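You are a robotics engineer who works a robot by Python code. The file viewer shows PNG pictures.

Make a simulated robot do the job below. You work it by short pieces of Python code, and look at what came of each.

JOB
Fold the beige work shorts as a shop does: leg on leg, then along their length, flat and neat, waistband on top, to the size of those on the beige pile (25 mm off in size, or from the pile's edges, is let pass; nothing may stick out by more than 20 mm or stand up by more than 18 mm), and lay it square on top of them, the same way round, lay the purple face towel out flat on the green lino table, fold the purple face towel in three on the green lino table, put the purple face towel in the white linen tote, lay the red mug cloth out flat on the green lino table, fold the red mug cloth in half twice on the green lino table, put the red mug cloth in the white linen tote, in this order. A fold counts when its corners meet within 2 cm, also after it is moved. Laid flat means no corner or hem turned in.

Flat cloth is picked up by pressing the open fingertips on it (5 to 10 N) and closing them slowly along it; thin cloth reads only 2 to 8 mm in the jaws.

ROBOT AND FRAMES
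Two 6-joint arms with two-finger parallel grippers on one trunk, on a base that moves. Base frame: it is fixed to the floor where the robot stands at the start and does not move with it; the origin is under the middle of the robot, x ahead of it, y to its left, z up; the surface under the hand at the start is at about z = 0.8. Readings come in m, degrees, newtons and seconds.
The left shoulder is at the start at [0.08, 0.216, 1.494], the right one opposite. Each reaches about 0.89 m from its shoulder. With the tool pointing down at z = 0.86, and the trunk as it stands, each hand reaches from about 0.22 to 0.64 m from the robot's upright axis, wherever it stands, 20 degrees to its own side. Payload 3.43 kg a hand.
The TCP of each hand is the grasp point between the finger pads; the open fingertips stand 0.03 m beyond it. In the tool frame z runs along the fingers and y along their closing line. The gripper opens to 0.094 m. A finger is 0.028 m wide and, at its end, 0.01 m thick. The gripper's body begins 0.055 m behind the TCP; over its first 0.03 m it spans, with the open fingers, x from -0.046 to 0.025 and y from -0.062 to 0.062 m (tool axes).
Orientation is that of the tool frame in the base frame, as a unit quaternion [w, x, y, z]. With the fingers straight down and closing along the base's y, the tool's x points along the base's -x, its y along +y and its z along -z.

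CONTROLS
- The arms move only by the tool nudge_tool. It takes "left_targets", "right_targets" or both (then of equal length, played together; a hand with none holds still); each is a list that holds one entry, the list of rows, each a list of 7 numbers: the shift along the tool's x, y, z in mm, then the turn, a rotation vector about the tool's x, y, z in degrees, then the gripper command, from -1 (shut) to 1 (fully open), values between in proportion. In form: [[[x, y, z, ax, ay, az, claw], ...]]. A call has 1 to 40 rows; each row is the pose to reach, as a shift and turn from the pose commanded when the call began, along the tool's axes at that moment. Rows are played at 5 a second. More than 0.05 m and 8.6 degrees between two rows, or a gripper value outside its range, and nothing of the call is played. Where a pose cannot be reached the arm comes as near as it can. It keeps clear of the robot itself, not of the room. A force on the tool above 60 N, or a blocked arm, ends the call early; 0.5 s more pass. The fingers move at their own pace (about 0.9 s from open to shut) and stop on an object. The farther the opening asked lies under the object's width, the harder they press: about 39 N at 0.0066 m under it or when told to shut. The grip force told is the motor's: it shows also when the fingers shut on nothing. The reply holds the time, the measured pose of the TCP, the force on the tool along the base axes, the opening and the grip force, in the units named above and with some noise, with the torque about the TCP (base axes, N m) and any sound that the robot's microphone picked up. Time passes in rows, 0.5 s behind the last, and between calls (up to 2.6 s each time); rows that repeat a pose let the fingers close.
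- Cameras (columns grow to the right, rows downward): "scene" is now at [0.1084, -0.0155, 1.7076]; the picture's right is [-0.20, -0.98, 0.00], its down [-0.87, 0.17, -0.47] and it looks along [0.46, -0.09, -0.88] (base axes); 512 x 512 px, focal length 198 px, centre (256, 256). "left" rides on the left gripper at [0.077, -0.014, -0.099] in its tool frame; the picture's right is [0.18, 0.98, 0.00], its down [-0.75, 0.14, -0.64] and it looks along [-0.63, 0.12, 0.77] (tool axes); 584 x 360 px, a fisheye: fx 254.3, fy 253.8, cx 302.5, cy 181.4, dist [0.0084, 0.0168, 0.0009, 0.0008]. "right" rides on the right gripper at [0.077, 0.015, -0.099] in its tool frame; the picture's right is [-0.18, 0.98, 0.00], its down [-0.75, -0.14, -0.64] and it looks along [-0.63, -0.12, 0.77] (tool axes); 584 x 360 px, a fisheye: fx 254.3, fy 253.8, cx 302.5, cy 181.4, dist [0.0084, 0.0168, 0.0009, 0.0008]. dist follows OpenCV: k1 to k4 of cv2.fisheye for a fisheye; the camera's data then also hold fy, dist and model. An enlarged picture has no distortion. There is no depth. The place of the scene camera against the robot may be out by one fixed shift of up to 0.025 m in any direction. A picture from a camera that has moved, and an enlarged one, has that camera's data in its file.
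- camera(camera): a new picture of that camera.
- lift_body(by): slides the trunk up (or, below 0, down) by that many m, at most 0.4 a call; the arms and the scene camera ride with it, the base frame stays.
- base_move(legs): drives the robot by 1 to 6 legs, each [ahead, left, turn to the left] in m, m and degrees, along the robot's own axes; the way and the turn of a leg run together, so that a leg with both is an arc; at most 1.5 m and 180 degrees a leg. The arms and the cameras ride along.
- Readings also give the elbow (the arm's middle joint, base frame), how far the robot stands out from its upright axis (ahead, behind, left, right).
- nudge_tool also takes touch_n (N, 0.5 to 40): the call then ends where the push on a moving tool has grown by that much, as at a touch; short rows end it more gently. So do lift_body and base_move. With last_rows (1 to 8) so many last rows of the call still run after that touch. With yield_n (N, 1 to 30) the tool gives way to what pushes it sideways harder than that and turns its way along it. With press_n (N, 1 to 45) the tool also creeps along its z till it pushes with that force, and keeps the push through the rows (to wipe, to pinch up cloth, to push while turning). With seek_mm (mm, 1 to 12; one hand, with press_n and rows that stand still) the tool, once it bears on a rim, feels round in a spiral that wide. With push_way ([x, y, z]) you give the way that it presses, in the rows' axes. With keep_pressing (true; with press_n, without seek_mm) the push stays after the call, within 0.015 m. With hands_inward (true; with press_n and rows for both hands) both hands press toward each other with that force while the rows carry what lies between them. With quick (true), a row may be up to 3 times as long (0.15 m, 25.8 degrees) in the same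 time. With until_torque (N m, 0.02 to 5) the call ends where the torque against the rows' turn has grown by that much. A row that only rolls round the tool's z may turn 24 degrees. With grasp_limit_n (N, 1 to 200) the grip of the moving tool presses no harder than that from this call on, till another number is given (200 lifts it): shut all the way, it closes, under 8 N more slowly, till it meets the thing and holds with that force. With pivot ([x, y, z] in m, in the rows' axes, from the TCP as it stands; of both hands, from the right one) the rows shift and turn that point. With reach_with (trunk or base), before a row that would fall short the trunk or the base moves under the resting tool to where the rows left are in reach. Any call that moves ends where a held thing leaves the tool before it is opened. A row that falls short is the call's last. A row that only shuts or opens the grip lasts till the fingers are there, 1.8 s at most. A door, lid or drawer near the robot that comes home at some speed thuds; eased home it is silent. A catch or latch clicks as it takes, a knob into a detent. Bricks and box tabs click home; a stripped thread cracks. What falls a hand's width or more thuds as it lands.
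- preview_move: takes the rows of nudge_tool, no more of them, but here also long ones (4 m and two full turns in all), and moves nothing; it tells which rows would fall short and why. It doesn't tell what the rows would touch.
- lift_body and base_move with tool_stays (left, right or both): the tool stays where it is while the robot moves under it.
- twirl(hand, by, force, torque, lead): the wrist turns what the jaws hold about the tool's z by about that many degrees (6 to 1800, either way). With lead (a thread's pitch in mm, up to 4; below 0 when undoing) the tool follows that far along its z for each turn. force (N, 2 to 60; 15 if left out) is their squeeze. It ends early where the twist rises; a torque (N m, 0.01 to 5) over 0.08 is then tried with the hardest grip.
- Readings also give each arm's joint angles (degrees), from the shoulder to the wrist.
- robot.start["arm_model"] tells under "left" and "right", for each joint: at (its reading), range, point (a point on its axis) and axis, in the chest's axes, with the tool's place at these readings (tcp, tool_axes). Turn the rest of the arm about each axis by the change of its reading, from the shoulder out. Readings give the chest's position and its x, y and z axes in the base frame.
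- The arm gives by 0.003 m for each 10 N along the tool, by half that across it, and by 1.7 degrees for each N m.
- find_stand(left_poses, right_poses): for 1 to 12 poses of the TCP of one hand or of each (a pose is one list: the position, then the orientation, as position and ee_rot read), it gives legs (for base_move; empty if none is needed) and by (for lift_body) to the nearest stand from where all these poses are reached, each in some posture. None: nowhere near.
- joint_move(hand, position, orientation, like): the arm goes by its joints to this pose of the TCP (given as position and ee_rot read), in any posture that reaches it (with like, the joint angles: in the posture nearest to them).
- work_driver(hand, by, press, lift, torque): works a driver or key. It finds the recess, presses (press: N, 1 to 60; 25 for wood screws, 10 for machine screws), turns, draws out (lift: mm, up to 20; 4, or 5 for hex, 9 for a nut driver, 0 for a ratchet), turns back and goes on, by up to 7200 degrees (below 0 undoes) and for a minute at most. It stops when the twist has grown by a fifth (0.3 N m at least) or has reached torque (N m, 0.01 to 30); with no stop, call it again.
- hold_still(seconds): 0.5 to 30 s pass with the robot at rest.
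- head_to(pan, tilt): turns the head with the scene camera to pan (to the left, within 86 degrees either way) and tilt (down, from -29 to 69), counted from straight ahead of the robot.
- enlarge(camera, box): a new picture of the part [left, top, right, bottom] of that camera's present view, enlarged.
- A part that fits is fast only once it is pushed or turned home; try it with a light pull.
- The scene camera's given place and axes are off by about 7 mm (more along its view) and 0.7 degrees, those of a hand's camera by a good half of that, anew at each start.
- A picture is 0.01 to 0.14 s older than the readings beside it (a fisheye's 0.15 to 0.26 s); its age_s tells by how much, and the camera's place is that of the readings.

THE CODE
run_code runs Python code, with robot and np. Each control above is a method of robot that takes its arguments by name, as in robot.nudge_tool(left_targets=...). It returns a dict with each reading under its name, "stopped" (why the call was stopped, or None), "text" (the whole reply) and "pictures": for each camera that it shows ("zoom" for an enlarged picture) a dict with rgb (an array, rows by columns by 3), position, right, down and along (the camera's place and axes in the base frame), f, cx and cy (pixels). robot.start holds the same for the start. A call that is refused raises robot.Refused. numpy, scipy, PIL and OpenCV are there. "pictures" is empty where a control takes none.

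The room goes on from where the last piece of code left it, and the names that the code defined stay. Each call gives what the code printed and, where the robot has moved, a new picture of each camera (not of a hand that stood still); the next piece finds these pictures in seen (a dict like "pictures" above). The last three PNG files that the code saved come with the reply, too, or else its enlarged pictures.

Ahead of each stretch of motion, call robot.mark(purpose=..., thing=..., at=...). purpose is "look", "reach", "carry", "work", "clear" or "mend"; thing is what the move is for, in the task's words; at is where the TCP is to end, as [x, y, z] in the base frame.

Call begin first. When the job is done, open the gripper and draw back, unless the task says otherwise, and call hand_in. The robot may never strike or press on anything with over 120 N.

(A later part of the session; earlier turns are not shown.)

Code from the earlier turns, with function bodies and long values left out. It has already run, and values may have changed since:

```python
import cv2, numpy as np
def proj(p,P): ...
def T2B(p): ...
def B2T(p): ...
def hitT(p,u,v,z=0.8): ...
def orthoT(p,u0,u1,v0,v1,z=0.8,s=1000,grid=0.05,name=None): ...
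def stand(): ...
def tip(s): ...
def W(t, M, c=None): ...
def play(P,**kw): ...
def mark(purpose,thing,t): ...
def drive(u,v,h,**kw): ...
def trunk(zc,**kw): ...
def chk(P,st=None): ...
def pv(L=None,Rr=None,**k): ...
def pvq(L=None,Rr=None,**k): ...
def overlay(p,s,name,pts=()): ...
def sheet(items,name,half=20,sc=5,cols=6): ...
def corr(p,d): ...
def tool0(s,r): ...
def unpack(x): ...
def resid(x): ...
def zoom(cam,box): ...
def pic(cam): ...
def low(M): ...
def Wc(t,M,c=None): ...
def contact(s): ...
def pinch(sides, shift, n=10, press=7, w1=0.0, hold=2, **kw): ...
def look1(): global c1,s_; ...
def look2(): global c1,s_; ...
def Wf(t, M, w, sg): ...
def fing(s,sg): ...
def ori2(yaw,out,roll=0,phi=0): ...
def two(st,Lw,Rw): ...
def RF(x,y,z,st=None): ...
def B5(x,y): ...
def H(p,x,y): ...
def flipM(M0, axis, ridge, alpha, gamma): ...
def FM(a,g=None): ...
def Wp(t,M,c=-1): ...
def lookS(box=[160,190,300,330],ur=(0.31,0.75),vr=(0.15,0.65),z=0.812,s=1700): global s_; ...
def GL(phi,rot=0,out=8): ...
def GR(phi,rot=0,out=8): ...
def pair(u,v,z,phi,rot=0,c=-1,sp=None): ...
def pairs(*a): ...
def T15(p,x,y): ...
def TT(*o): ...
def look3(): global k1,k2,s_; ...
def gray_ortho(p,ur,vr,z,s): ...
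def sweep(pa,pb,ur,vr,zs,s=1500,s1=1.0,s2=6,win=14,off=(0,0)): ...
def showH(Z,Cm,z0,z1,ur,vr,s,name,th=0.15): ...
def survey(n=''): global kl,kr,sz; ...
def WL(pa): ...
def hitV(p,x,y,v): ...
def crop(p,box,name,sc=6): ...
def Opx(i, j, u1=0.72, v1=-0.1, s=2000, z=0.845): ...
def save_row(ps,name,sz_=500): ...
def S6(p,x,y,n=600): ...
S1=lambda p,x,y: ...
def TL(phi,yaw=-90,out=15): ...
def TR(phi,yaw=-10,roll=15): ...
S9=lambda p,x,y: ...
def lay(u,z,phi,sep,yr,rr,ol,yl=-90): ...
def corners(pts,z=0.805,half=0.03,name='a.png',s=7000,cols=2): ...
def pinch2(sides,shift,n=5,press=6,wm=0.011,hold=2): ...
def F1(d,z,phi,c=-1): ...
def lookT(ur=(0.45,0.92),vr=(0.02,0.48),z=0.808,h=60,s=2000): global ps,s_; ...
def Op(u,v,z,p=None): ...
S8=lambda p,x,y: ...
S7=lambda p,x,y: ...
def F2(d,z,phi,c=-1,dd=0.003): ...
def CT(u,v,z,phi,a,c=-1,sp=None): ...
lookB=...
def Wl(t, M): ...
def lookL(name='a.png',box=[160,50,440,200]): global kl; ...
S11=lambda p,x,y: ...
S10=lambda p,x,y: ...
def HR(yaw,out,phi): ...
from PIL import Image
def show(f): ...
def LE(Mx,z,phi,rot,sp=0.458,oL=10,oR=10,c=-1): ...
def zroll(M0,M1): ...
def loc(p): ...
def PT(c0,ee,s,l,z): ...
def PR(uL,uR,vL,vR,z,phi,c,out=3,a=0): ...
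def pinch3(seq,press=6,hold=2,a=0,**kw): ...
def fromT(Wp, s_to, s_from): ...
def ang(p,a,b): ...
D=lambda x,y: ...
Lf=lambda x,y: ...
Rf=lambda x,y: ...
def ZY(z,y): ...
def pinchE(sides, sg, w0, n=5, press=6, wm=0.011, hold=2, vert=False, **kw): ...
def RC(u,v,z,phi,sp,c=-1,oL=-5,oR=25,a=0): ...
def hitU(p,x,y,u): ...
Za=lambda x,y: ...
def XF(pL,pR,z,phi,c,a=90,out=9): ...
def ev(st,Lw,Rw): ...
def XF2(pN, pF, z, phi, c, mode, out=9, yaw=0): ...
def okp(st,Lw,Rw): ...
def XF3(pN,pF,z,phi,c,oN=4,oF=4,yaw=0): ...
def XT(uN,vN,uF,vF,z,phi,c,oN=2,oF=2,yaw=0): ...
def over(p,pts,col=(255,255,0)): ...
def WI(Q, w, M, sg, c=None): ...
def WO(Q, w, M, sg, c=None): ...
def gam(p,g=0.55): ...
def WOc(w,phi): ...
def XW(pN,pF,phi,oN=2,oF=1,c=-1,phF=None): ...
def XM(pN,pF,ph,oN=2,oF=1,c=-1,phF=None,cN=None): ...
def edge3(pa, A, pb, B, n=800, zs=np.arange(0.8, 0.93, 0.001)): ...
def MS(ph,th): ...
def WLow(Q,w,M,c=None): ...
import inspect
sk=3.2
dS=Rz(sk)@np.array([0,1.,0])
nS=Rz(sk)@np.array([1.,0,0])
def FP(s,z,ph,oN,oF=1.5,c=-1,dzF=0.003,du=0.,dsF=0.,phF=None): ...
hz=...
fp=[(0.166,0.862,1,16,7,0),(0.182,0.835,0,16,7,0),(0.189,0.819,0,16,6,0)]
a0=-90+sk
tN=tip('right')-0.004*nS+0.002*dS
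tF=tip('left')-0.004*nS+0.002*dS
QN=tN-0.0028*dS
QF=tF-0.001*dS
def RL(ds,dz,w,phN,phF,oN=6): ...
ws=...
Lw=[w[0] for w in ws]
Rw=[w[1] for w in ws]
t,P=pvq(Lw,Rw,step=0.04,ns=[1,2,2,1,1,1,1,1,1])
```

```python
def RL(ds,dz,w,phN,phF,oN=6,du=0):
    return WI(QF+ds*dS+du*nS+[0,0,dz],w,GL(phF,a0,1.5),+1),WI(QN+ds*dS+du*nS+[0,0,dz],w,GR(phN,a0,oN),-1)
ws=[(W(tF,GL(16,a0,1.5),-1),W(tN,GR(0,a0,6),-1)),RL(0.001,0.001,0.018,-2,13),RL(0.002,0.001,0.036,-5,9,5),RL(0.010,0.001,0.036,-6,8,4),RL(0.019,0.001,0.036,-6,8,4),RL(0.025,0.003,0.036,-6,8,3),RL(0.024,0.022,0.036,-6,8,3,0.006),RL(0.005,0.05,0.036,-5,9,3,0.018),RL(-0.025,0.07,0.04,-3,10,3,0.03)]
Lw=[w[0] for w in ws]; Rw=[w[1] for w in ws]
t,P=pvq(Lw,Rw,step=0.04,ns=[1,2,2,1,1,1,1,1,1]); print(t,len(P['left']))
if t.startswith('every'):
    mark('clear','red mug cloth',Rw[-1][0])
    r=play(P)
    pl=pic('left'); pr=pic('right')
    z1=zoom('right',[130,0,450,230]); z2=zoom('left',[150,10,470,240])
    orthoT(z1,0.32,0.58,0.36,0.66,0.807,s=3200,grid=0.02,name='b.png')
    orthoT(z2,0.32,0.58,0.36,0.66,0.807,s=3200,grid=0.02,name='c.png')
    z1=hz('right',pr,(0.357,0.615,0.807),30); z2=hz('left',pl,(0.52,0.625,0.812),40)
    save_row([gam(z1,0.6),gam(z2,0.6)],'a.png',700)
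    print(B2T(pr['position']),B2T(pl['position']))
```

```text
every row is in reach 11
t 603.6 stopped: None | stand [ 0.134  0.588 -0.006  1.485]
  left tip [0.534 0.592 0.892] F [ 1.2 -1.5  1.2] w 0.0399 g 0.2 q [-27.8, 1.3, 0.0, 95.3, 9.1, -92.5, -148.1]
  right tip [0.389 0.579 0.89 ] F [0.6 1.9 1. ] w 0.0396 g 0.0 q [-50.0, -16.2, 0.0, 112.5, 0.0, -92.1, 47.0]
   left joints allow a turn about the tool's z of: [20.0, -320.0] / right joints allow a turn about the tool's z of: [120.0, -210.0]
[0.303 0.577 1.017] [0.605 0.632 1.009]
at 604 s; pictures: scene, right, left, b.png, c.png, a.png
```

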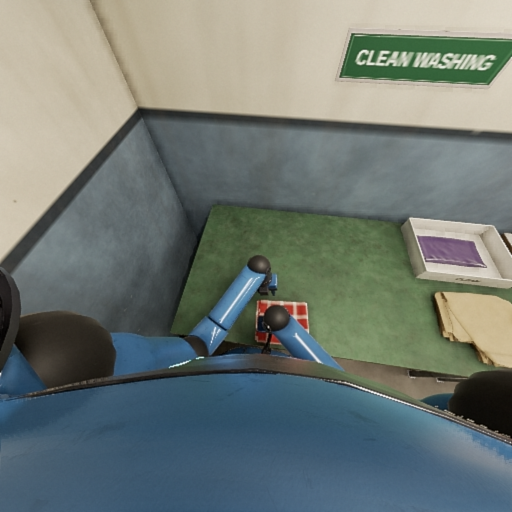

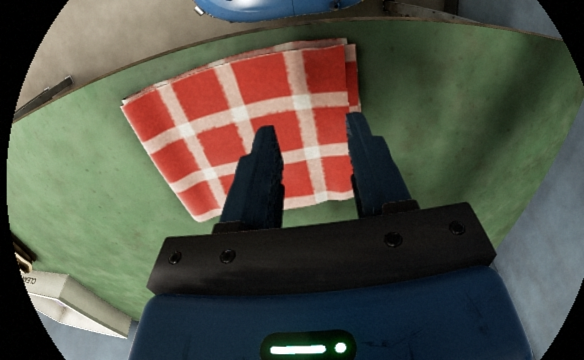

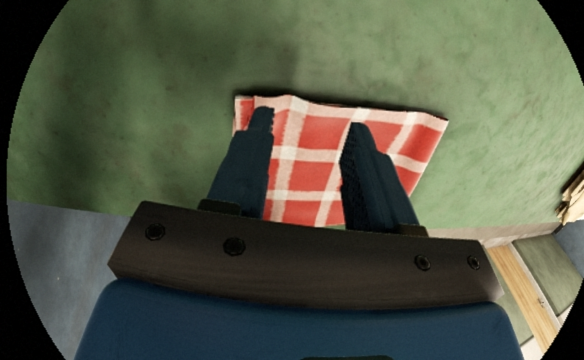

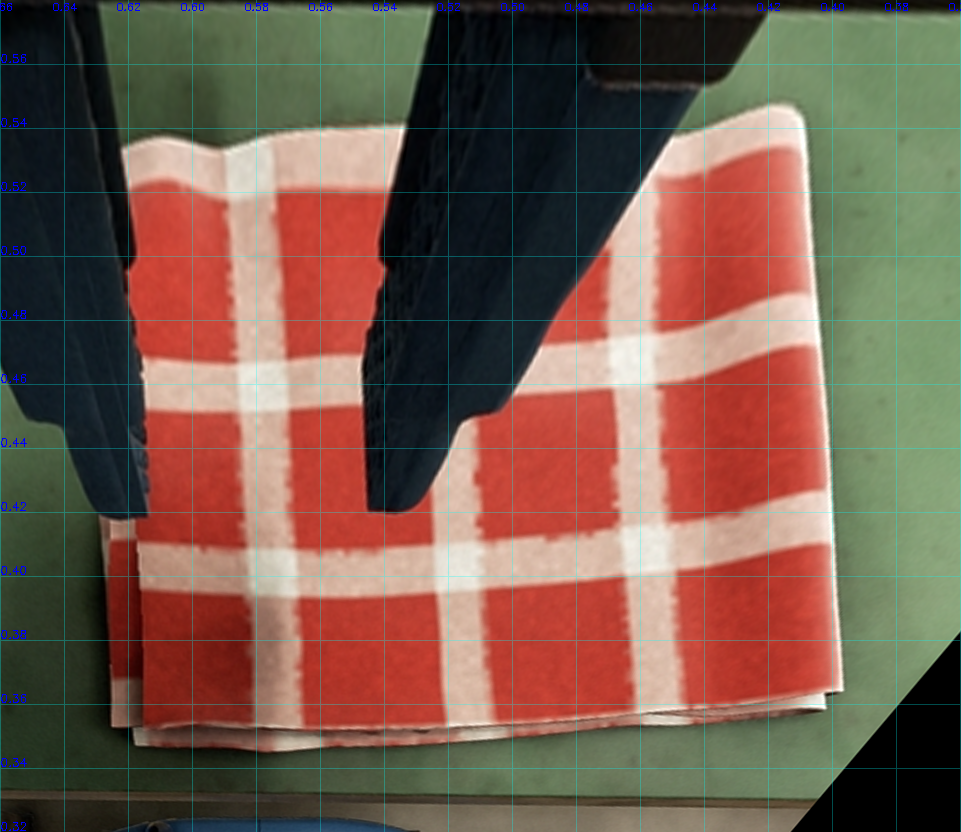

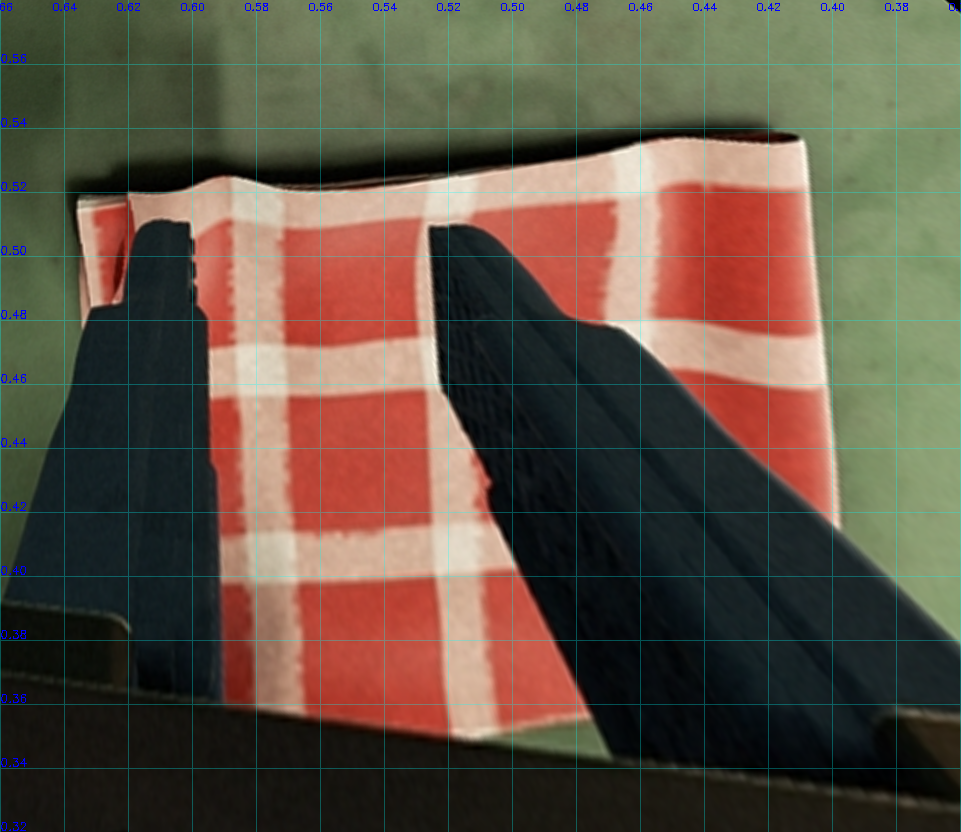

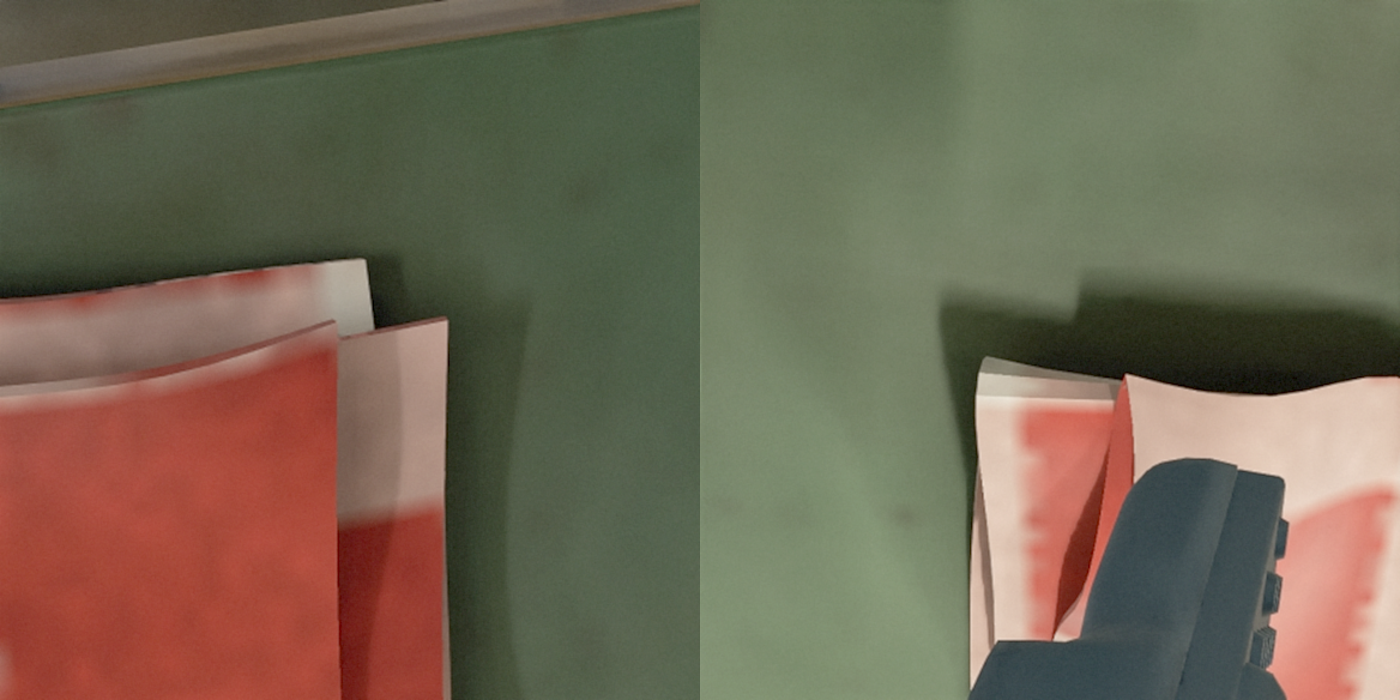

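```python
z1=hz('left',pl,(0.52,0.625,0.812),22); z2=hz('right',pr,(0.36,0.41,0.81),30)
save_row([gam(z1,0.6),gam(z2,0.6)],'a.png',700)
for ub in (-0.05,-0.12,-0.2,-0.28):
  for zc in (1.485,1.38,1.28):
    st=np.array([ub,0.51,0,zc]); print('stand',st)
    for (u,z,ph) in ((0.36,0.765,60),(0.328,0.806,60),(0.40,1.0,45)):
        Lw,Rw=PR(u,u,0.607,0.42,z,ph,-1,out=3); two(st,Lw,Rw)
```

```text
stand [-0.05   0.51   0.     1.485]
L [ -40.  -13.   60. -101.  -32.   35.] 0.0 R [-42. -12.  60. -99. -33.  34.] 0.0 clear 0.096 elb 1.12
L [-48. -21.  77. -84. -38.  21.] 0.0 R [-50. -21.  76. -83. -39.  21.] 0.0 clear 0.096 elb 1.13
L [-27. -20. 123. -19. -61. -61.] 0.0 R [-29. -19. 122. -20. -62. -59.] 0.0 clear 0.096 elb 1.13
stand [-0.05  0.51  0.    1.38]
L [-40. -24.  93. -68. -34.  -4.] 0.0 R [-42. -24.  92. -68. -35.  -3.] 0.0 clear 0.096 elb 1.03
L [-48. -30. 104. -63. -43.  -6.] 0.0 R [-50. -30. 104. -63. -45.  -6.] 0.0 clear 0.096 elb 1.05
L [-27. -14. 138. -16. -82. -68.] 0.0 R [-29. -14. 138. -17. -82. -66.] 0.0 clear 0.096 elb 1.02
stand [-0.05  0.51  0.    1.28]
L [-40. -30. 115. -50. -42. -27.] 0.0 R [-42. -29. 114. -51. -44. -26.] 0.0 clear 0.096 elb 0.95
L [-48. -35. 124. -51. -52. -25.] 0.0 R [-50. -34. 124. -51. -54. -24.] 0.0 clear 0.096 elb 0.96
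L [ -28.    0.  147.  -18. -105.  -74.] 9.4 R [ -29.    0.  147.  -19. -105.  -73.] 6.7 clear 0.088 elb 0.92
stand [-0.12   0.51   0.     1.485]
L [ -28.   -4.   52. -112.  -23.   39.] 0.0 R [ -30.   -4.   52. -110.  -24.   38.] 0.0 clear 0.096 elb 1.12
L [-33. -14.  72. -88. -25.  15.] 0.0 R [-35. -13.  71. -87. -27.  15.] 0.0 clear 0.096 elb 1.12
L [-21.  -9. 114. -14. -62. -68.] 0.0 R [-22.  -9. 114. -15. -62. -67.] 0.0 clear 0.096 elb 1.12
stand [-0.12  0.51  0.    1.38]
L [-28. -16.  87. -60. -25. -18.] 0.0 R [-30. -15.  86. -60. -26. -17.] 0.0 clear 0.096 elb 1.02
L [-33. -23.  99. -53. -32. -24.] 0.0 R [-35. -22.  99. -54. -33. -22.] 0.0 clear 0.096 elb 1.03
L [-21.  -4. 129. -12. -81. -73.] 0.0 R [-22.  -4. 128. -13. -81. -72.] 0.0 clear 0.096 elb 1.02
stand [-0.12  0.51  0.    1.28]
L [-28. -21. 109. -37. -37. -44.] 0.0 R [-30. -20. 109. -39. -38. -42.] 0.0 clear 0.096 elb 0.93
L [-33. -26. 120. -38. -44. -44.] 0.0 R [-35. -25. 119. -39. -45. -42.] 0.0 clear 0.096 elb 0.94
L [ -21.    7.  138.  -12. -101.  -77.] 0.0 R [ -22.    8.  138.  -13. -101.  -77.] 0.0 clear 0.096 elb 0.93
stand [-0.2    0.51   0.     1.485]
L [ -21.   10.   34. -133.  -21.   55.] 0.0 R [ -22.   11.   33. -131.  -22.   55.] 0.0 clear 0.096 elb 1.14
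L [-23.  -3.  62. -90. -17.  12.] 0.0 R [-25.  -3.  61. -90. -18.  12.] 0.0 clear 0.096 elb 1.12
L [-17.   3. 102. -10. -60. -73.] 0.0 R [-18.   3. 101. -11. -60. -72.] 0.0 clear 0.096 elb 1.12
stand [-0.2   0.51  0.    1.38]
L [-21.  -5.  77. -50. -20. -31.] 0.0 R [-22.  -4.  76. -52. -21. -29.] 0.0 clear 0.096 elb 1.02
L [-23. -12.  91. -41. -27. -40.] 0.0 R [-25. -11.  91. -43. -28. -38.] 0.0 clear 0.096 elb 1.02
L [-17.   7. 115.  -9. -78. -76.] 0.0 R [-18.   8. 115. -10. -79. -75.] 0.0 clear 0.096 elb 1.03
stand [-0.2   0.51  0.    1.28]
L [-21.  -9. 100. -27. -35. -56.] 0.0 R [-22.  -9.  99. -29. -35. -54.] 0.0 clear 0.096 elb 0.92
L [-23. -14. 111. -26. -42. -58.] 0.0 R [-25. -14. 111. -28. -43. -56.] 0.0 clear 0.096 elb 0.92
L [-17.  17. 124.  -9. -96. -79.] 0.0 R [-18.  17. 123. -10. -96. -78.] 0.0 clear 0.096 elb 0.94
stand [-0.28   0.51   0.     1.485]
L [ -16.   26.   12. -150.  -20.   70.] 22.2 R [ -17.   27.   12. -148.  -21.   69.] 23.3 clear 0.104 elb 1.18
L [ -18.   11.   44. -108.  -13.   28.] 0.0 R [ -19.   11.   44. -107.  -14.   28.] 0.0 clear 0.096 elb 1.14
L [-14.  15.  86.  -8. -56. -76.] 0.0 R [-15.  15.  85.  -9. -56. -75.] 0.0 clear 0.096 elb 1.14
stand [-0.28  0.51  0.    1.38]
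L [-17.   8.  62. -48. -15. -35.] 0.0 R [-18.   8.  61. -50. -16. -32.] 0.0 clear 0.096 elb 1.03
L [-18.  -0.  80. -33. -24. -50.] 0.0 R [-19.   0.  79. -35. -24. -48.] 0.0 clear 0.096 elb 1.02
L [-14.  18. 100.  -7. -74. -78.] 0.0 R [-15.  19.  99.  -8. -74. -77.] 0.0 clear 0.096 elb 1.05
stand [-0.28  0.51  0.    1.28]
L [-17.   3.  87. -22. -32. -63.] 0.0 R [-18.   3.  87. -23. -33. -61.] 0.0 clear 0.096 elb 0.92
L [-18.  -2. 100. -20. -40. -66.] 0.0 R [-19.  -2. 100. -21. -41. -64.] 0.0 clear 0.096 elb 0.92
L [-14.  26. 108.  -7. -89. -80.] 0.0 R [-15.  26. 107.  -7. -89. -80.] 0.0 clear 0.096 elb 0.97
at 604 s; pictures: a.png
```

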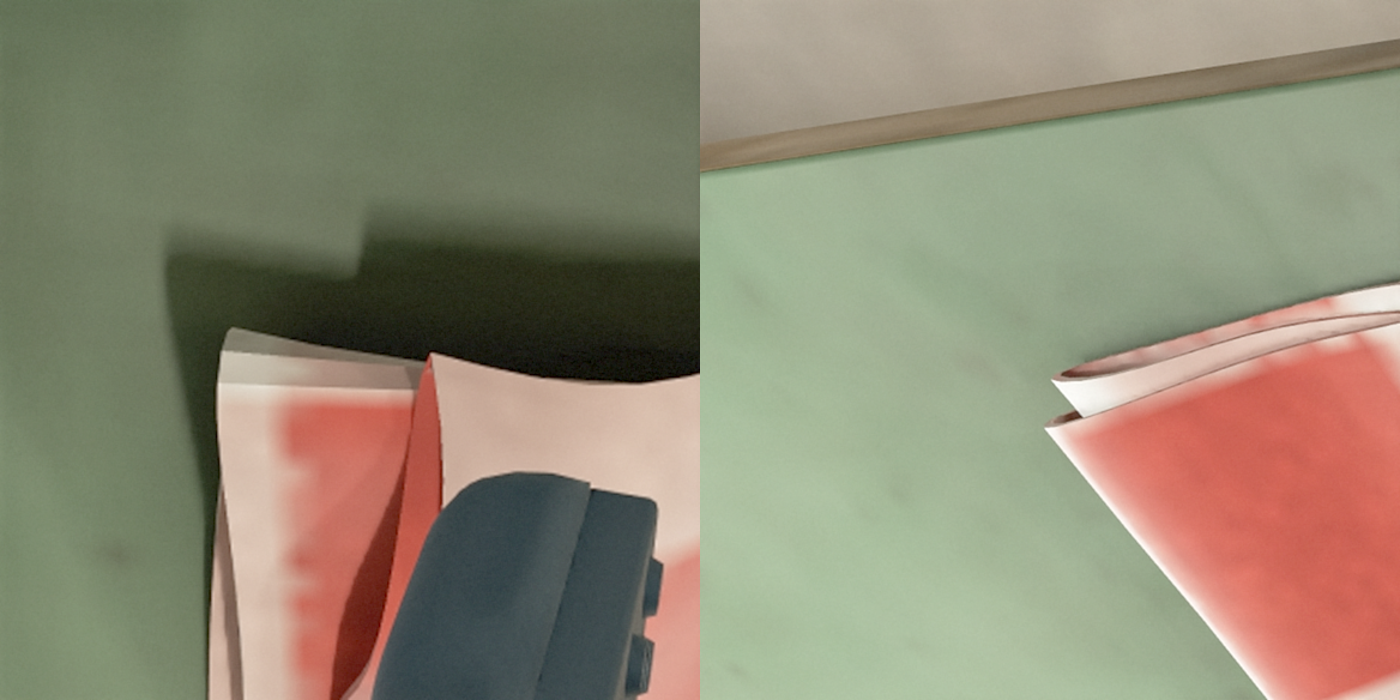

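```python
ps=pic('scene'); x,y=proj(ps,T2B([0.52,0.625,0.812])); zs=zoom('scene',[x-12,y-12,x+12,y+12])
save_row([gam(zs,0.7)],'a.png',900)
for zz in (0.805,0.81,0.815,0.82): print(zz,hitT(z1,230*584/700,330*584/700,zz).round(4),hitT(z1,432*584/700,355*584/700,zz).round(4))
```

```text
0.805 [0.518 0.635 0.805] [0.519 0.62  0.805]
0.81 [0.52  0.635 0.81 ] [0.521 0.62  0.81 ]
0.815 [0.522 0.635 0.815] [0.523 0.62  0.815]
0.82 [0.524 0.635 0.82 ] [0.525 0.621 0.82 ]
at 604 s; pictures: a.png
```

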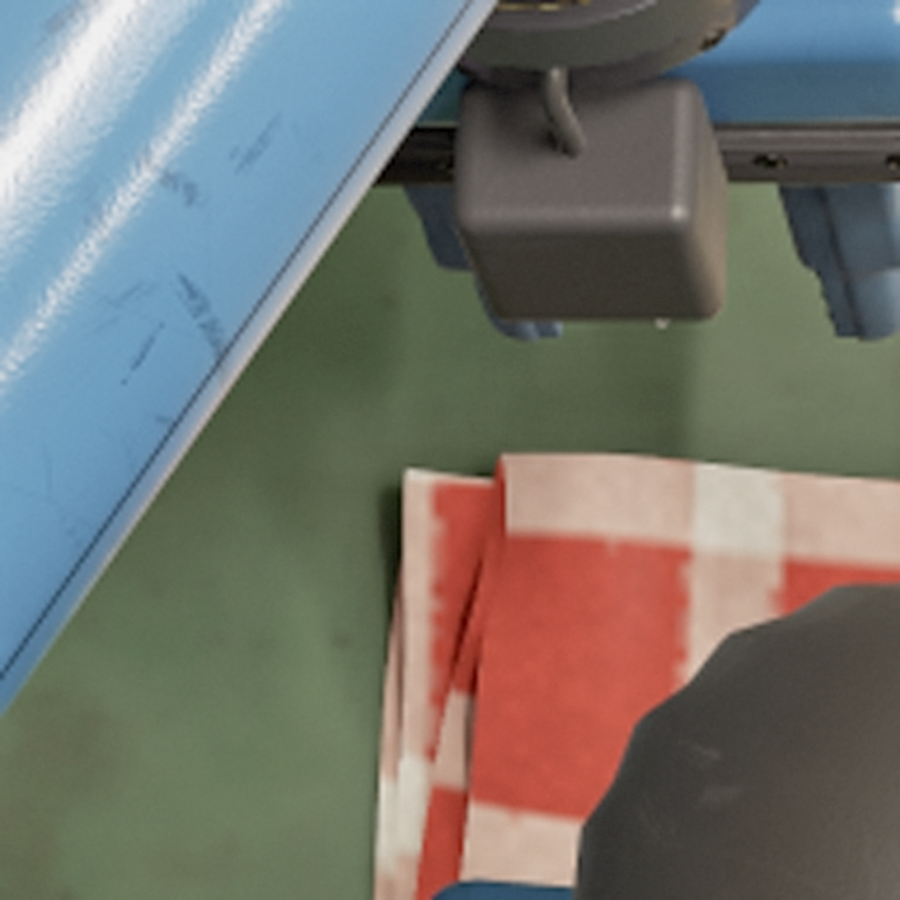

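```python
a=TT(S6(z1,232,331,700),S6(zs,406,470,900)); b=TT(S6(z1,432,355,700),S6(zs,502,455,900))
print(a,b,np.linalg.norm(a[0]-b[0]))
print(TT(S6(z1,222,388,700),S6(zs,406,470,900)))
```

```text
(array([0.52 , 0.635, 0.809]), [[-0.8, -0.1], [0.1, 0.2]]) (array([0.522, 0.62 , 0.813]), [[3.8, 0.3], [-1.3, 0.1]]) 0.016012220435943112
(array([0.518, 0.635, 0.815]), [[2.5, 0.3], [-0.9, 0.1]])
at 604 s; pictures: none, as the robot has not moved
```

```python
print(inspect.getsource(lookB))
import os,glob
print(sorted(glob.glob('*.png')))
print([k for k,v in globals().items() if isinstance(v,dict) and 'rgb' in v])
print(B2T([0,0,0]), robot.start['pictures'].keys())
S0=robot.start['pictures']
Image.fromarray(np.hstack([np.array(Image.fromarray(S0['scene']['rgb']).resize((720,720))),np.vstack([S0['left']['rgb'],S0['right']['rgb']])])).save('a.png')
```

```text
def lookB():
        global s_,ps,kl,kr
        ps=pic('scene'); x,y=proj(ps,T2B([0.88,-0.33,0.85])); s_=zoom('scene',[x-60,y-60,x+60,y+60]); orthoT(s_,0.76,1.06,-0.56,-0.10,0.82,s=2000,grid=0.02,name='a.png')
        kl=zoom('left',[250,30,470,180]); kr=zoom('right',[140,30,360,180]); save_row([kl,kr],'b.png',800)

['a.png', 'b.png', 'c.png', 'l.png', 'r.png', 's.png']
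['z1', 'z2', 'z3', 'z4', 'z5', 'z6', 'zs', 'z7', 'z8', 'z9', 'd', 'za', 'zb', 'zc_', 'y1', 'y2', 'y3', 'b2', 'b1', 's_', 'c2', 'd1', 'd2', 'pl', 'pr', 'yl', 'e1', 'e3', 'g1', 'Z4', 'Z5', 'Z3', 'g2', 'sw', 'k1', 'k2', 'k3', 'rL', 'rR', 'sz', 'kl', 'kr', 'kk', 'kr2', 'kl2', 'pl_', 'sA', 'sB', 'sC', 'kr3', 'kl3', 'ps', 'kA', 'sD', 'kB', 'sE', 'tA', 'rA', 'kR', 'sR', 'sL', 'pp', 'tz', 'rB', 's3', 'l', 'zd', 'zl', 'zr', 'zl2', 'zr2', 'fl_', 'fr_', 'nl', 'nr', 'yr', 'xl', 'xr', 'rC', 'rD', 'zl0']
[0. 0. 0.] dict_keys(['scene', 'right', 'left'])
at 604 s; pictures: a.png
```

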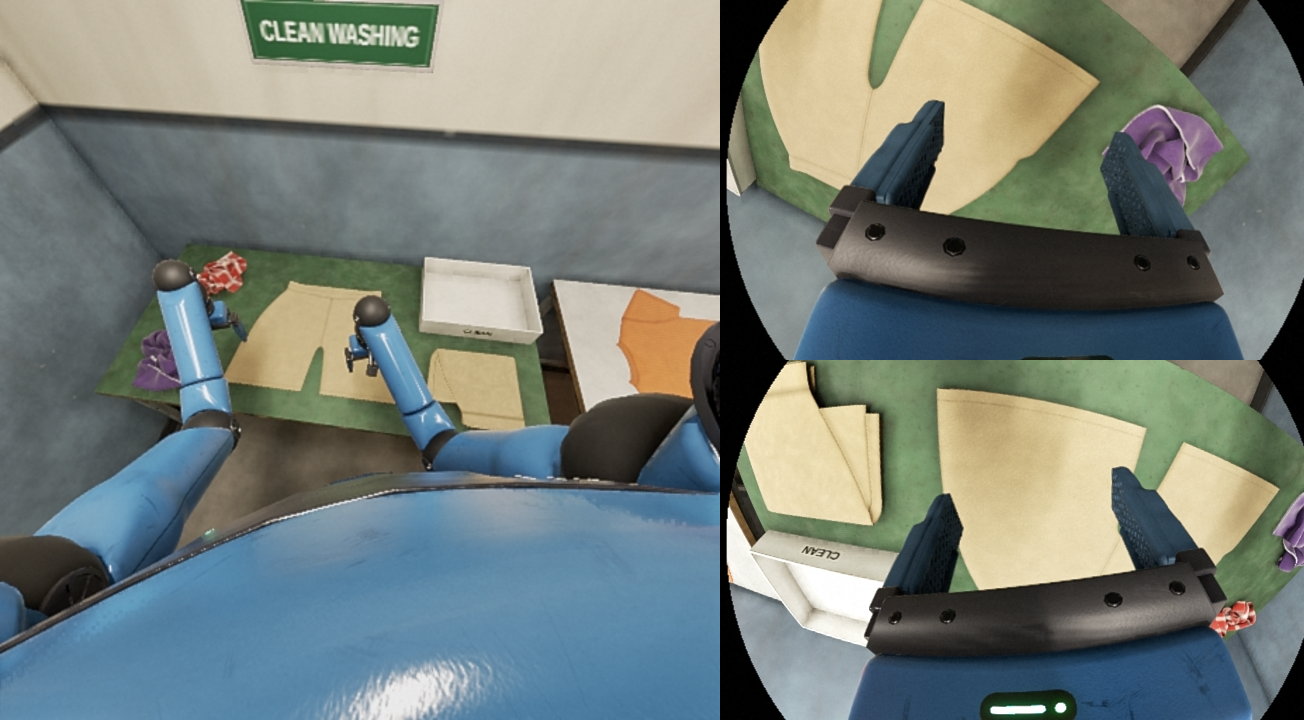

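```python
import cv2
out=[]
for nm in ('pl','pl_','zl0','l'):
    p=globals()[nm]; print(nm,p['rgb'].shape,B2T(p['position']).round(2),B2T(p['along']).round(2))
p=pic('left'); im=gam(p,0.7)['rgb'].copy(); im=cv2.resize(im,None,fx=2,fy=2,interpolation=cv2.INTER_CUBIC)
for u in (-0.25,-0.5):
  for v in (0.1,0.3,0.5,0.7,0.9):
    for z in (0.0,0.4):
        x,y=proj(p,T2B([u,v,z])); cv2.circle(im,(int(2*x),int(2*y)),4,(255,255,0) if z==0 else (0,255,255),-1)
Image.fromarray(im).save('a.png')
```

```text
pl (360, 584, 3) [0.6  0.63 1.01] [-0.63 -0.28 -0.72]
pl_ (360, 584, 3) [ 0.45 -0.22  0.93] [-0.52 -0.74 -0.42]
zl0 (584, 584, 3) [0.34 0.74 0.93] [ 0.63  0.11 -0.77]
l (360, 584, 3) [0.77 0.47 1.18] [-0.02 -0.98  0.22]
at 604 s; pictures: a.png
```

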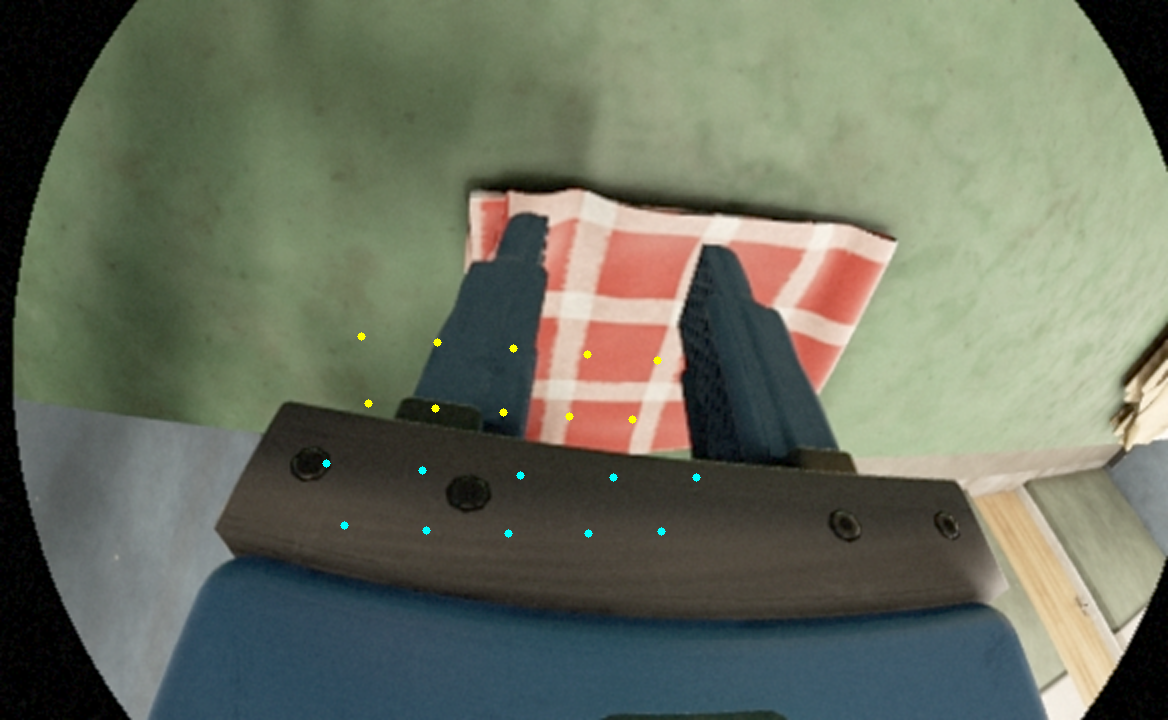

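```python
G_={k:v for k,v in globals().items() if isinstance(v,dict) and 'rgb' in v and 'position' in v}
for k,p in G_.items():
    pos=B2T(p['position']); h,w=p['rgb'].shape[:2]
    vis=[]
    for q in ((-0.6,0.7,0.3),(-0.6,0.7,0.9)):
        dq=T2B(q)-np.array(p['position'])
        if dq@np.array(p['along'])>0:
            x,y=proj(p,T2B(q))
            if 0<x<w and 0<y<h: vis.append((round(x),round(y)))
    if pos[2]>1.3 or vis: print(k,(h,w),pos.round(2),B2T(p['along']).round(2),vis)
for ub in (0.03,0.0,-0.03):
  for zc in (1.485,1.38):
    st=np.array([ub,0.51,0,zc]); print('stand',st)
    for (u,z,ph) in ((0.36,0.77,52),(0.328,0.806,55),(0.42,1.0,42)):
        Lw,Rw=PR(u,u,0.607,0.42,z,ph,-1,out=3); two(st,Lw,Rw)
```

```text
z3 (512, 512) [0.24 0.6  1.7 ] [ 0.5   0.07 -0.87] []
zs (512, 512) [0.24 0.6  1.7 ] [ 0.5   0.07 -0.87] []
za (512, 512) [0.24 0.6  1.62] [ 0.5   0.07 -0.86] []
zb (512, 512) [0.24 0.6  1.62] [ 0.5   0.07 -0.86] []
y1 (512, 512) [ 0.19 -0.05  1.58] [ 0.36  0.29 -0.88] []
y3 (512, 512) [ 0.19 -0.05  1.58] [ 0.36  0.29 -0.88] []
b1 (512, 512) [0.24 0.6  1.49] [ 0.5   0.07 -0.87] []
s_ (512, 512) [0.24 0.6  1.7 ] [ 0.5   0.07 -0.87] []
d1 (512, 512) [0.18 0.21 1.58] [ 0.36  0.29 -0.88] []
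pl (360, 584) [0.6  0.63 1.01] [-0.63 -0.28 -0.72] [(215, 258)]
p (360, 584) [0.6  0.63 1.01] [-0.63 -0.28 -0.72] [(215, 258)]
g1 (512, 512) [0.25 0.32 1.54] [ 0.46 -0.1  -0.88] []
Z4 (512, 512) [0.1  0.02 1.71] [ 0.46  0.06 -0.88] []
Z3 (512, 512) [0.1  0.02 1.71] [ 0.46  0.06 -0.88] []
g2 (512, 512) [0.25 0.32 1.54] [ 0.46 -0.1  -0.88] []
sw (512, 512) [0.24 0.32 1.54] [ 0.46 -0.1  -0.88] []
k3 (512, 512) [0.25 0.32 1.54] [ 0.46 -0.1  -0.88] []
sz (512, 512) [ 0.05 -0.34  1.62] [ 0.46 -0.1  -0.88] []
kr (584, 584) [0.57 0.07 1.49] [ 0.96 -0.08 -0.27] []
sA (512, 512) [ 0.05 -0.34  1.62] [ 0.46 -0.1  -0.88] []
sB (512, 512) [ 0.05 -0.34  1.62] [ 0.46 -0.1  -0.88] []
sC (512, 512) [ 0.05 -0.34  1.62] [ 0.46 -0.1  -0.88] []
ps (512, 512) [0.24 0.6  1.7 ] [ 0.5   0.07 -0.87] []
sD (512, 512) [ 0.05 -0.34  1.62] [ 0.46 -0.1  -0.88] []
sE (512, 512) [ 0.06 -0.34  1.62] [ 0.46 -0.1  -0.88] []
tA (512, 512) [ 0.06 -0.31  1.63] [ 0.5   0.06 -0.87] []
rA (512, 512) [ 0.06 -0.31  1.63] [ 0.5   0.06 -0.87] []
sR (512, 512) [0.25 0.26 1.5 ] [ 0.5   0.06 -0.86] []
sL (512, 512) [0.25 0.26 1.5 ] [ 0.5   0.06 -0.86] []
pp (512, 512) [0.25 0.26 1.5 ] [ 0.5   0.06 -0.86] []
tz (512, 512) [0.25 0.26 1.5 ] [ 0.5   0.06 -0.86] []
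rB (512, 512) [ 0.24 -0.16  1.5 ] [ 0.5   0.04 -0.87] []
s3 (512, 512) [ 0.24 -0.16  1.45] [ 0.5   0.04 -0.87] []
zd (512, 512) [0.24 0.18 1.71] [ 0.5   0.06 -0.87] []
nr (584, 584) [ 0.6  -0.04  0.94] [ 0.04  0.68 -0.73] [(480, 572)]
rC (512, 512) [ 0.24 -0.16  1.49] [ 0.5   0.04 -0.87] []
rD (512, 512) [0.24 0.6  1.49] [ 0.5   0.07 -0.87] []
stand [0.03  0.51  0.    1.485]
L [-58. -23.  75. -72. -43.  19.] 0.0 R [-60. -22.  75. -71. -44.  19.] 0.0 clear 0.096 elb 1.14
L [-76. -28.  84. -66. -59.  23.] 0.0 R [-77. -27.  84. -66. -59.  23.] 0.0 clear 0.096 elb 1.15
L [-35. -27. 129. -22. -66. -54.] 0.0 R [-37. -26. 128. -23. -66. -52.] 0.0 clear 0.096 elb 1.15
stand [0.03 0.51 0.   1.38]
L [-58. -32. 103. -56. -51.  -3.] 0.0 R [-60. -32. 103. -56. -52.  -3.] 0.0 clear 0.096 elb 1.05
L [-76. -36. 110. -58. -67.   6.] 0.0 R [-77. -35. 109. -58. -68.   6.] 0.0 clear 0.096 elb 1.07
L [-35. -22. 145. -20. -86. -62.] 0.0 R [-37. -21. 145. -21. -87. -61.] 0.0 clear 0.096 elb 1.03
stand [0.    0.51  0.    1.485]
L [-48. -20.  74. -74. -35.  14.] 0.0 R [-50. -20.  74. -73. -37.  14.] 0.0 clear 0.096 elb 1.13
L [-62. -26.  83. -70. -48.  17.] 0.0 R [-64. -25.  83. -70. -49.  17.] 0.0 clear 0.096 elb 1.14
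L [-30. -23. 126. -19. -65. -59.] 0.0 R [-32. -22. 126. -20. -66. -58.] 0.0 clear 0.096 elb 1.14
stand [0.   0.51 0.   1.38]
L [-48. -30. 102. -53. -43. -13.] 0.0 R [-50. -29. 102. -53. -45. -11.] 0.0 clear 0.096 elb 1.05
L [-62. -35. 109. -58. -56.  -3.] 0.0 R [-64. -34. 109. -58. -57.  -2.] 0.0 clear 0.096 elb 1.06
L [-30. -17. 142. -17. -86. -66.] 0.0 R [-32. -16. 141. -18. -87. -65.] 0.0 clear 0.096 elb 1.02
stand [-0.03   0.51   0.     1.485]
L [-40. -17.  72. -74. -29.   9.] 0.0 R [-42. -17.  72. -73. -31.   9.] 0.0 clear 0.096 elb 1.13
L [-51. -24.  82. -72. -39.  11.] 0.0 R [-53. -23.  82. -71. -41.  12.] 0.0 clear 0.096 elb 1.14
L [-26. -18. 123. -16. -66. -63.] 0.0 R [-28. -18. 123. -17. -66. -62.] 0.0 clear 0.096 elb 1.13
stand [-0.03  0.51  0.    1.38]
L [-40. -27. 100. -49. -39. -21.] 0.0 R [-42. -26. 100. -49. -40. -20.] 0.0 clear 0.096 elb 1.04
L [-51. -32. 108. -55. -47. -12.] 0.0 R [-53. -31. 108. -55. -49. -11.] 0.0 clear 0.096 elb 1.05
L [-26. -12. 138. -15. -86. -69.] 0.0 R [-28. -12. 138. -16. -86. -68.] 0.0 clear 0.096 elb 1.02
at 604 s; pictures: none, as the robot has not moved
```

```python
mark('reach','red mug cloth',(0.33,0.51,0.80))
r=drive(-0.04,0.512,0)
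def UP(uL,uR,z,phi,w,vL=0.606,vR=0.422,out=0,c=None):
    # upper finger's gap-side tip edge at (u,v,z)
    zL,zR=(z if np.ndim(z) else (z,z))
    return WI((uL,vL,zL),w,GL(phi,0,out),+1,c),WI((uR,vR,zR),w,GR(phi,0,out),-1,c)
def LO(uL,uR,z,phi,w,vL=0.606,vR=0.422,out=0,c=None):
    zL,zR=(z if np.ndim(z) else (z,z))
    return WI((uL,vL,zL),w,GL(phi,0,out),-1,c),WI((uR,vR,zR),w,GR(phi,0,out),+1,c)
dz=stand()[3]-1.38
a,b=UP(0.375,0.383,0.835+dz,47,0.09)
t,P=pvq([a],[b]); print(t,len(P['left'])); chk(P)
```

```text
t 605.5 stopped: None | stand [-0.038  0.514  0.092  1.485]
  left tip [0.36  0.519 0.89 ] F [-1.9 -0.6 -2. ] w 0.0399 g 0.1 q [-27.8, 1.2, 0.0, 95.3, 9.1, -92.4, -148.1]
  right tip [0.214 0.506 0.889] F [1.9 0.6 1.6] w 0.0396 g 0.0 q [-50.0, -16.2, 0.0, 112.5, 0.0, -92.0, 47.0]
every row is in reach 13
0 [ -27.   -2.   98.    9.  -88. -143.] 0.0 [-51. -16. 112.  -4. -92.  41.] 0.0 clear 0.037 elb 1.12 1.13
1 [ -27.   -5.  101.    9.  -84. -137.] 0.0 [-51. -16. 112.  -7. -92.  35.] 0.0 clear 0.038 elb 1.12 1.13
2 [ -26.   -8.  104.    9.  -80. -132.] 0.0 [-52. -16. 112. -11. -92.  29.] 0.0 clear 0.032 elb 1.12 1.13
3 [ -26.  -11.  106.    7.  -75. -126.] 0.0 [-52. -16. 112. -15. -90.  23.] 0.0 clear 0.028 elb 1.12 1.13
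4 [ -27.  -14.  108.    6.  -70. -119.] 0.0 [-52. -17. 112. -19. -88.  17.] 0.0 clear 0.027 elb 1.12 1.13
5 [ -27.  -17.  109.    3.  -65. -112.] 0.0 [-52. -18. 111. -22. -86.  11.] 0.0 clear 0.028 elb 1.13 1.13
6 [ -29.  -19.  110.    0.  -61. -103.] 0.0 [-52. -19. 111. -25. -83.   6.] 0.0 clear 0.031 elb 1.13 1.13
7 [-30. -21. 111.  -4. -57. -94.] 0.0 [-52. -20. 111. -28. -79.  -0.] 0.0 clear 0.036 elb 1.13 1.13
8 [-32. -23. 111. -10. -53. -83.] 0.0 [-51. -21. 111. -31. -75.  -6.] 0.0 clear 0.043 elb 1.14 1.13
9 [-35. -24. 111. -17. -50. -70.] 0.0 [-50. -22. 110. -34. -70. -12.] 0.0 clear 0.052 elb 1.14 1.14
10 [-37. -26. 111. -25. -49. -57.] 0.0 [-48. -24. 110. -36. -64. -18.] 0.0 clear 0.062 elb 1.14 1.14
11 [-40. -26. 110. -32. -50. -43.] 0.0 [-45. -25. 109. -38. -58. -25.] 0.0 clear 0.072 elb 1.14 1.14
12 [-44. -27. 109. -40. -52. -30.] 0.0 [-42. -26. 109. -39. -51. -32.] 0.0 clear 0.084 elb 1.14 1.14
at 605 s; pictures: scene, right, left
```

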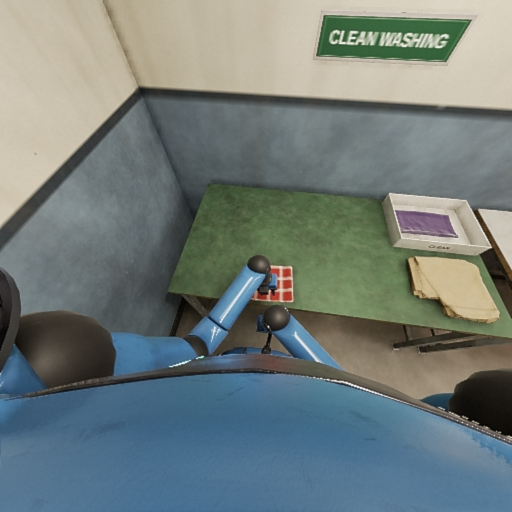

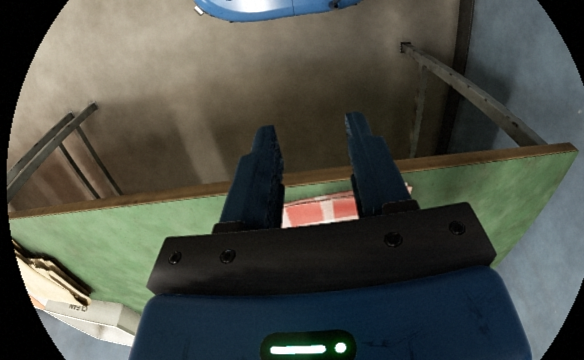

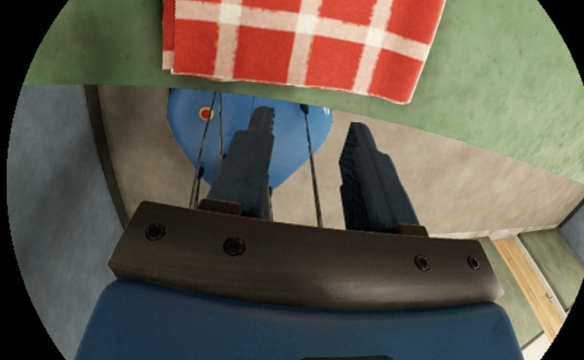

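```python
r=play(P)
r=trunk(1.38)
pl=pic('left'); pr=pic('right')
z1=hz('left',pl,(0.36,0.606,0.81),75); z2=hz('right',pr,(0.36,0.42,0.81),75)
save_row([gam(z1,0.6),gam(z2,0.6)],'a.png',700)
z1=hz('left',pl,(0.40,0.56,0.81),130); z2=hz('right',pr,(0.40,0.46,0.81),130)
orthoT(z1,0.30,0.56,0.36,0.66,0.806,s=3200,grid=0.02,name='b.png')
orthoT(z2,0.30,0.56,0.36,0.66,0.806,s=3200,grid=0.02,name='c.png')
print(B2T(pl['position']),B2T(pr['position']))
```

```text
t 608.5 stopped: None | stand [-0.043  0.512  0.092  1.485]
  left tip [0.342 0.605 0.909] F [-1.6 -1.4 -0.1] w 0.0901 g 0.0 q [-43.2, -26.6, 0.0, 109.5, -39.6, -52.2, -30.8]
  right tip [0.349 0.421 0.909] F [ 1.   1.9 -0.8] w 0.0898 g 0.0 q [-41.4, -25.9, 0.0, 109.2, -38.3, -51.2, -32.8]
   left joints allow a turn about the tool's z of: [140.0, -200.0] / right joints allow a turn about the tool's z of: [200.0, -140.0]
t 610.3 stopped: None | stand [-0.043  0.512  0.092  1.38 ]
  left tip [0.342 0.605 0.804] F [-0.8 -1.3  1.2] w 0.0901 g 0.1 q [-43.1, -26.6, 0.0, 109.7, -39.4, -52.3, -31.2]
  right tip [0.349 0.421 0.804] F [ 1.3  1.4 -1.1] w 0.0898 g 0.0 q [-41.4, -25.8, 0.0, 109.2, -38.3, -51.3, -32.7]
[0.242 0.674 0.878] [0.247 0.343 0.886]
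at 610 s; pictures: scene, right, left, a.png, b.png, c.png
```

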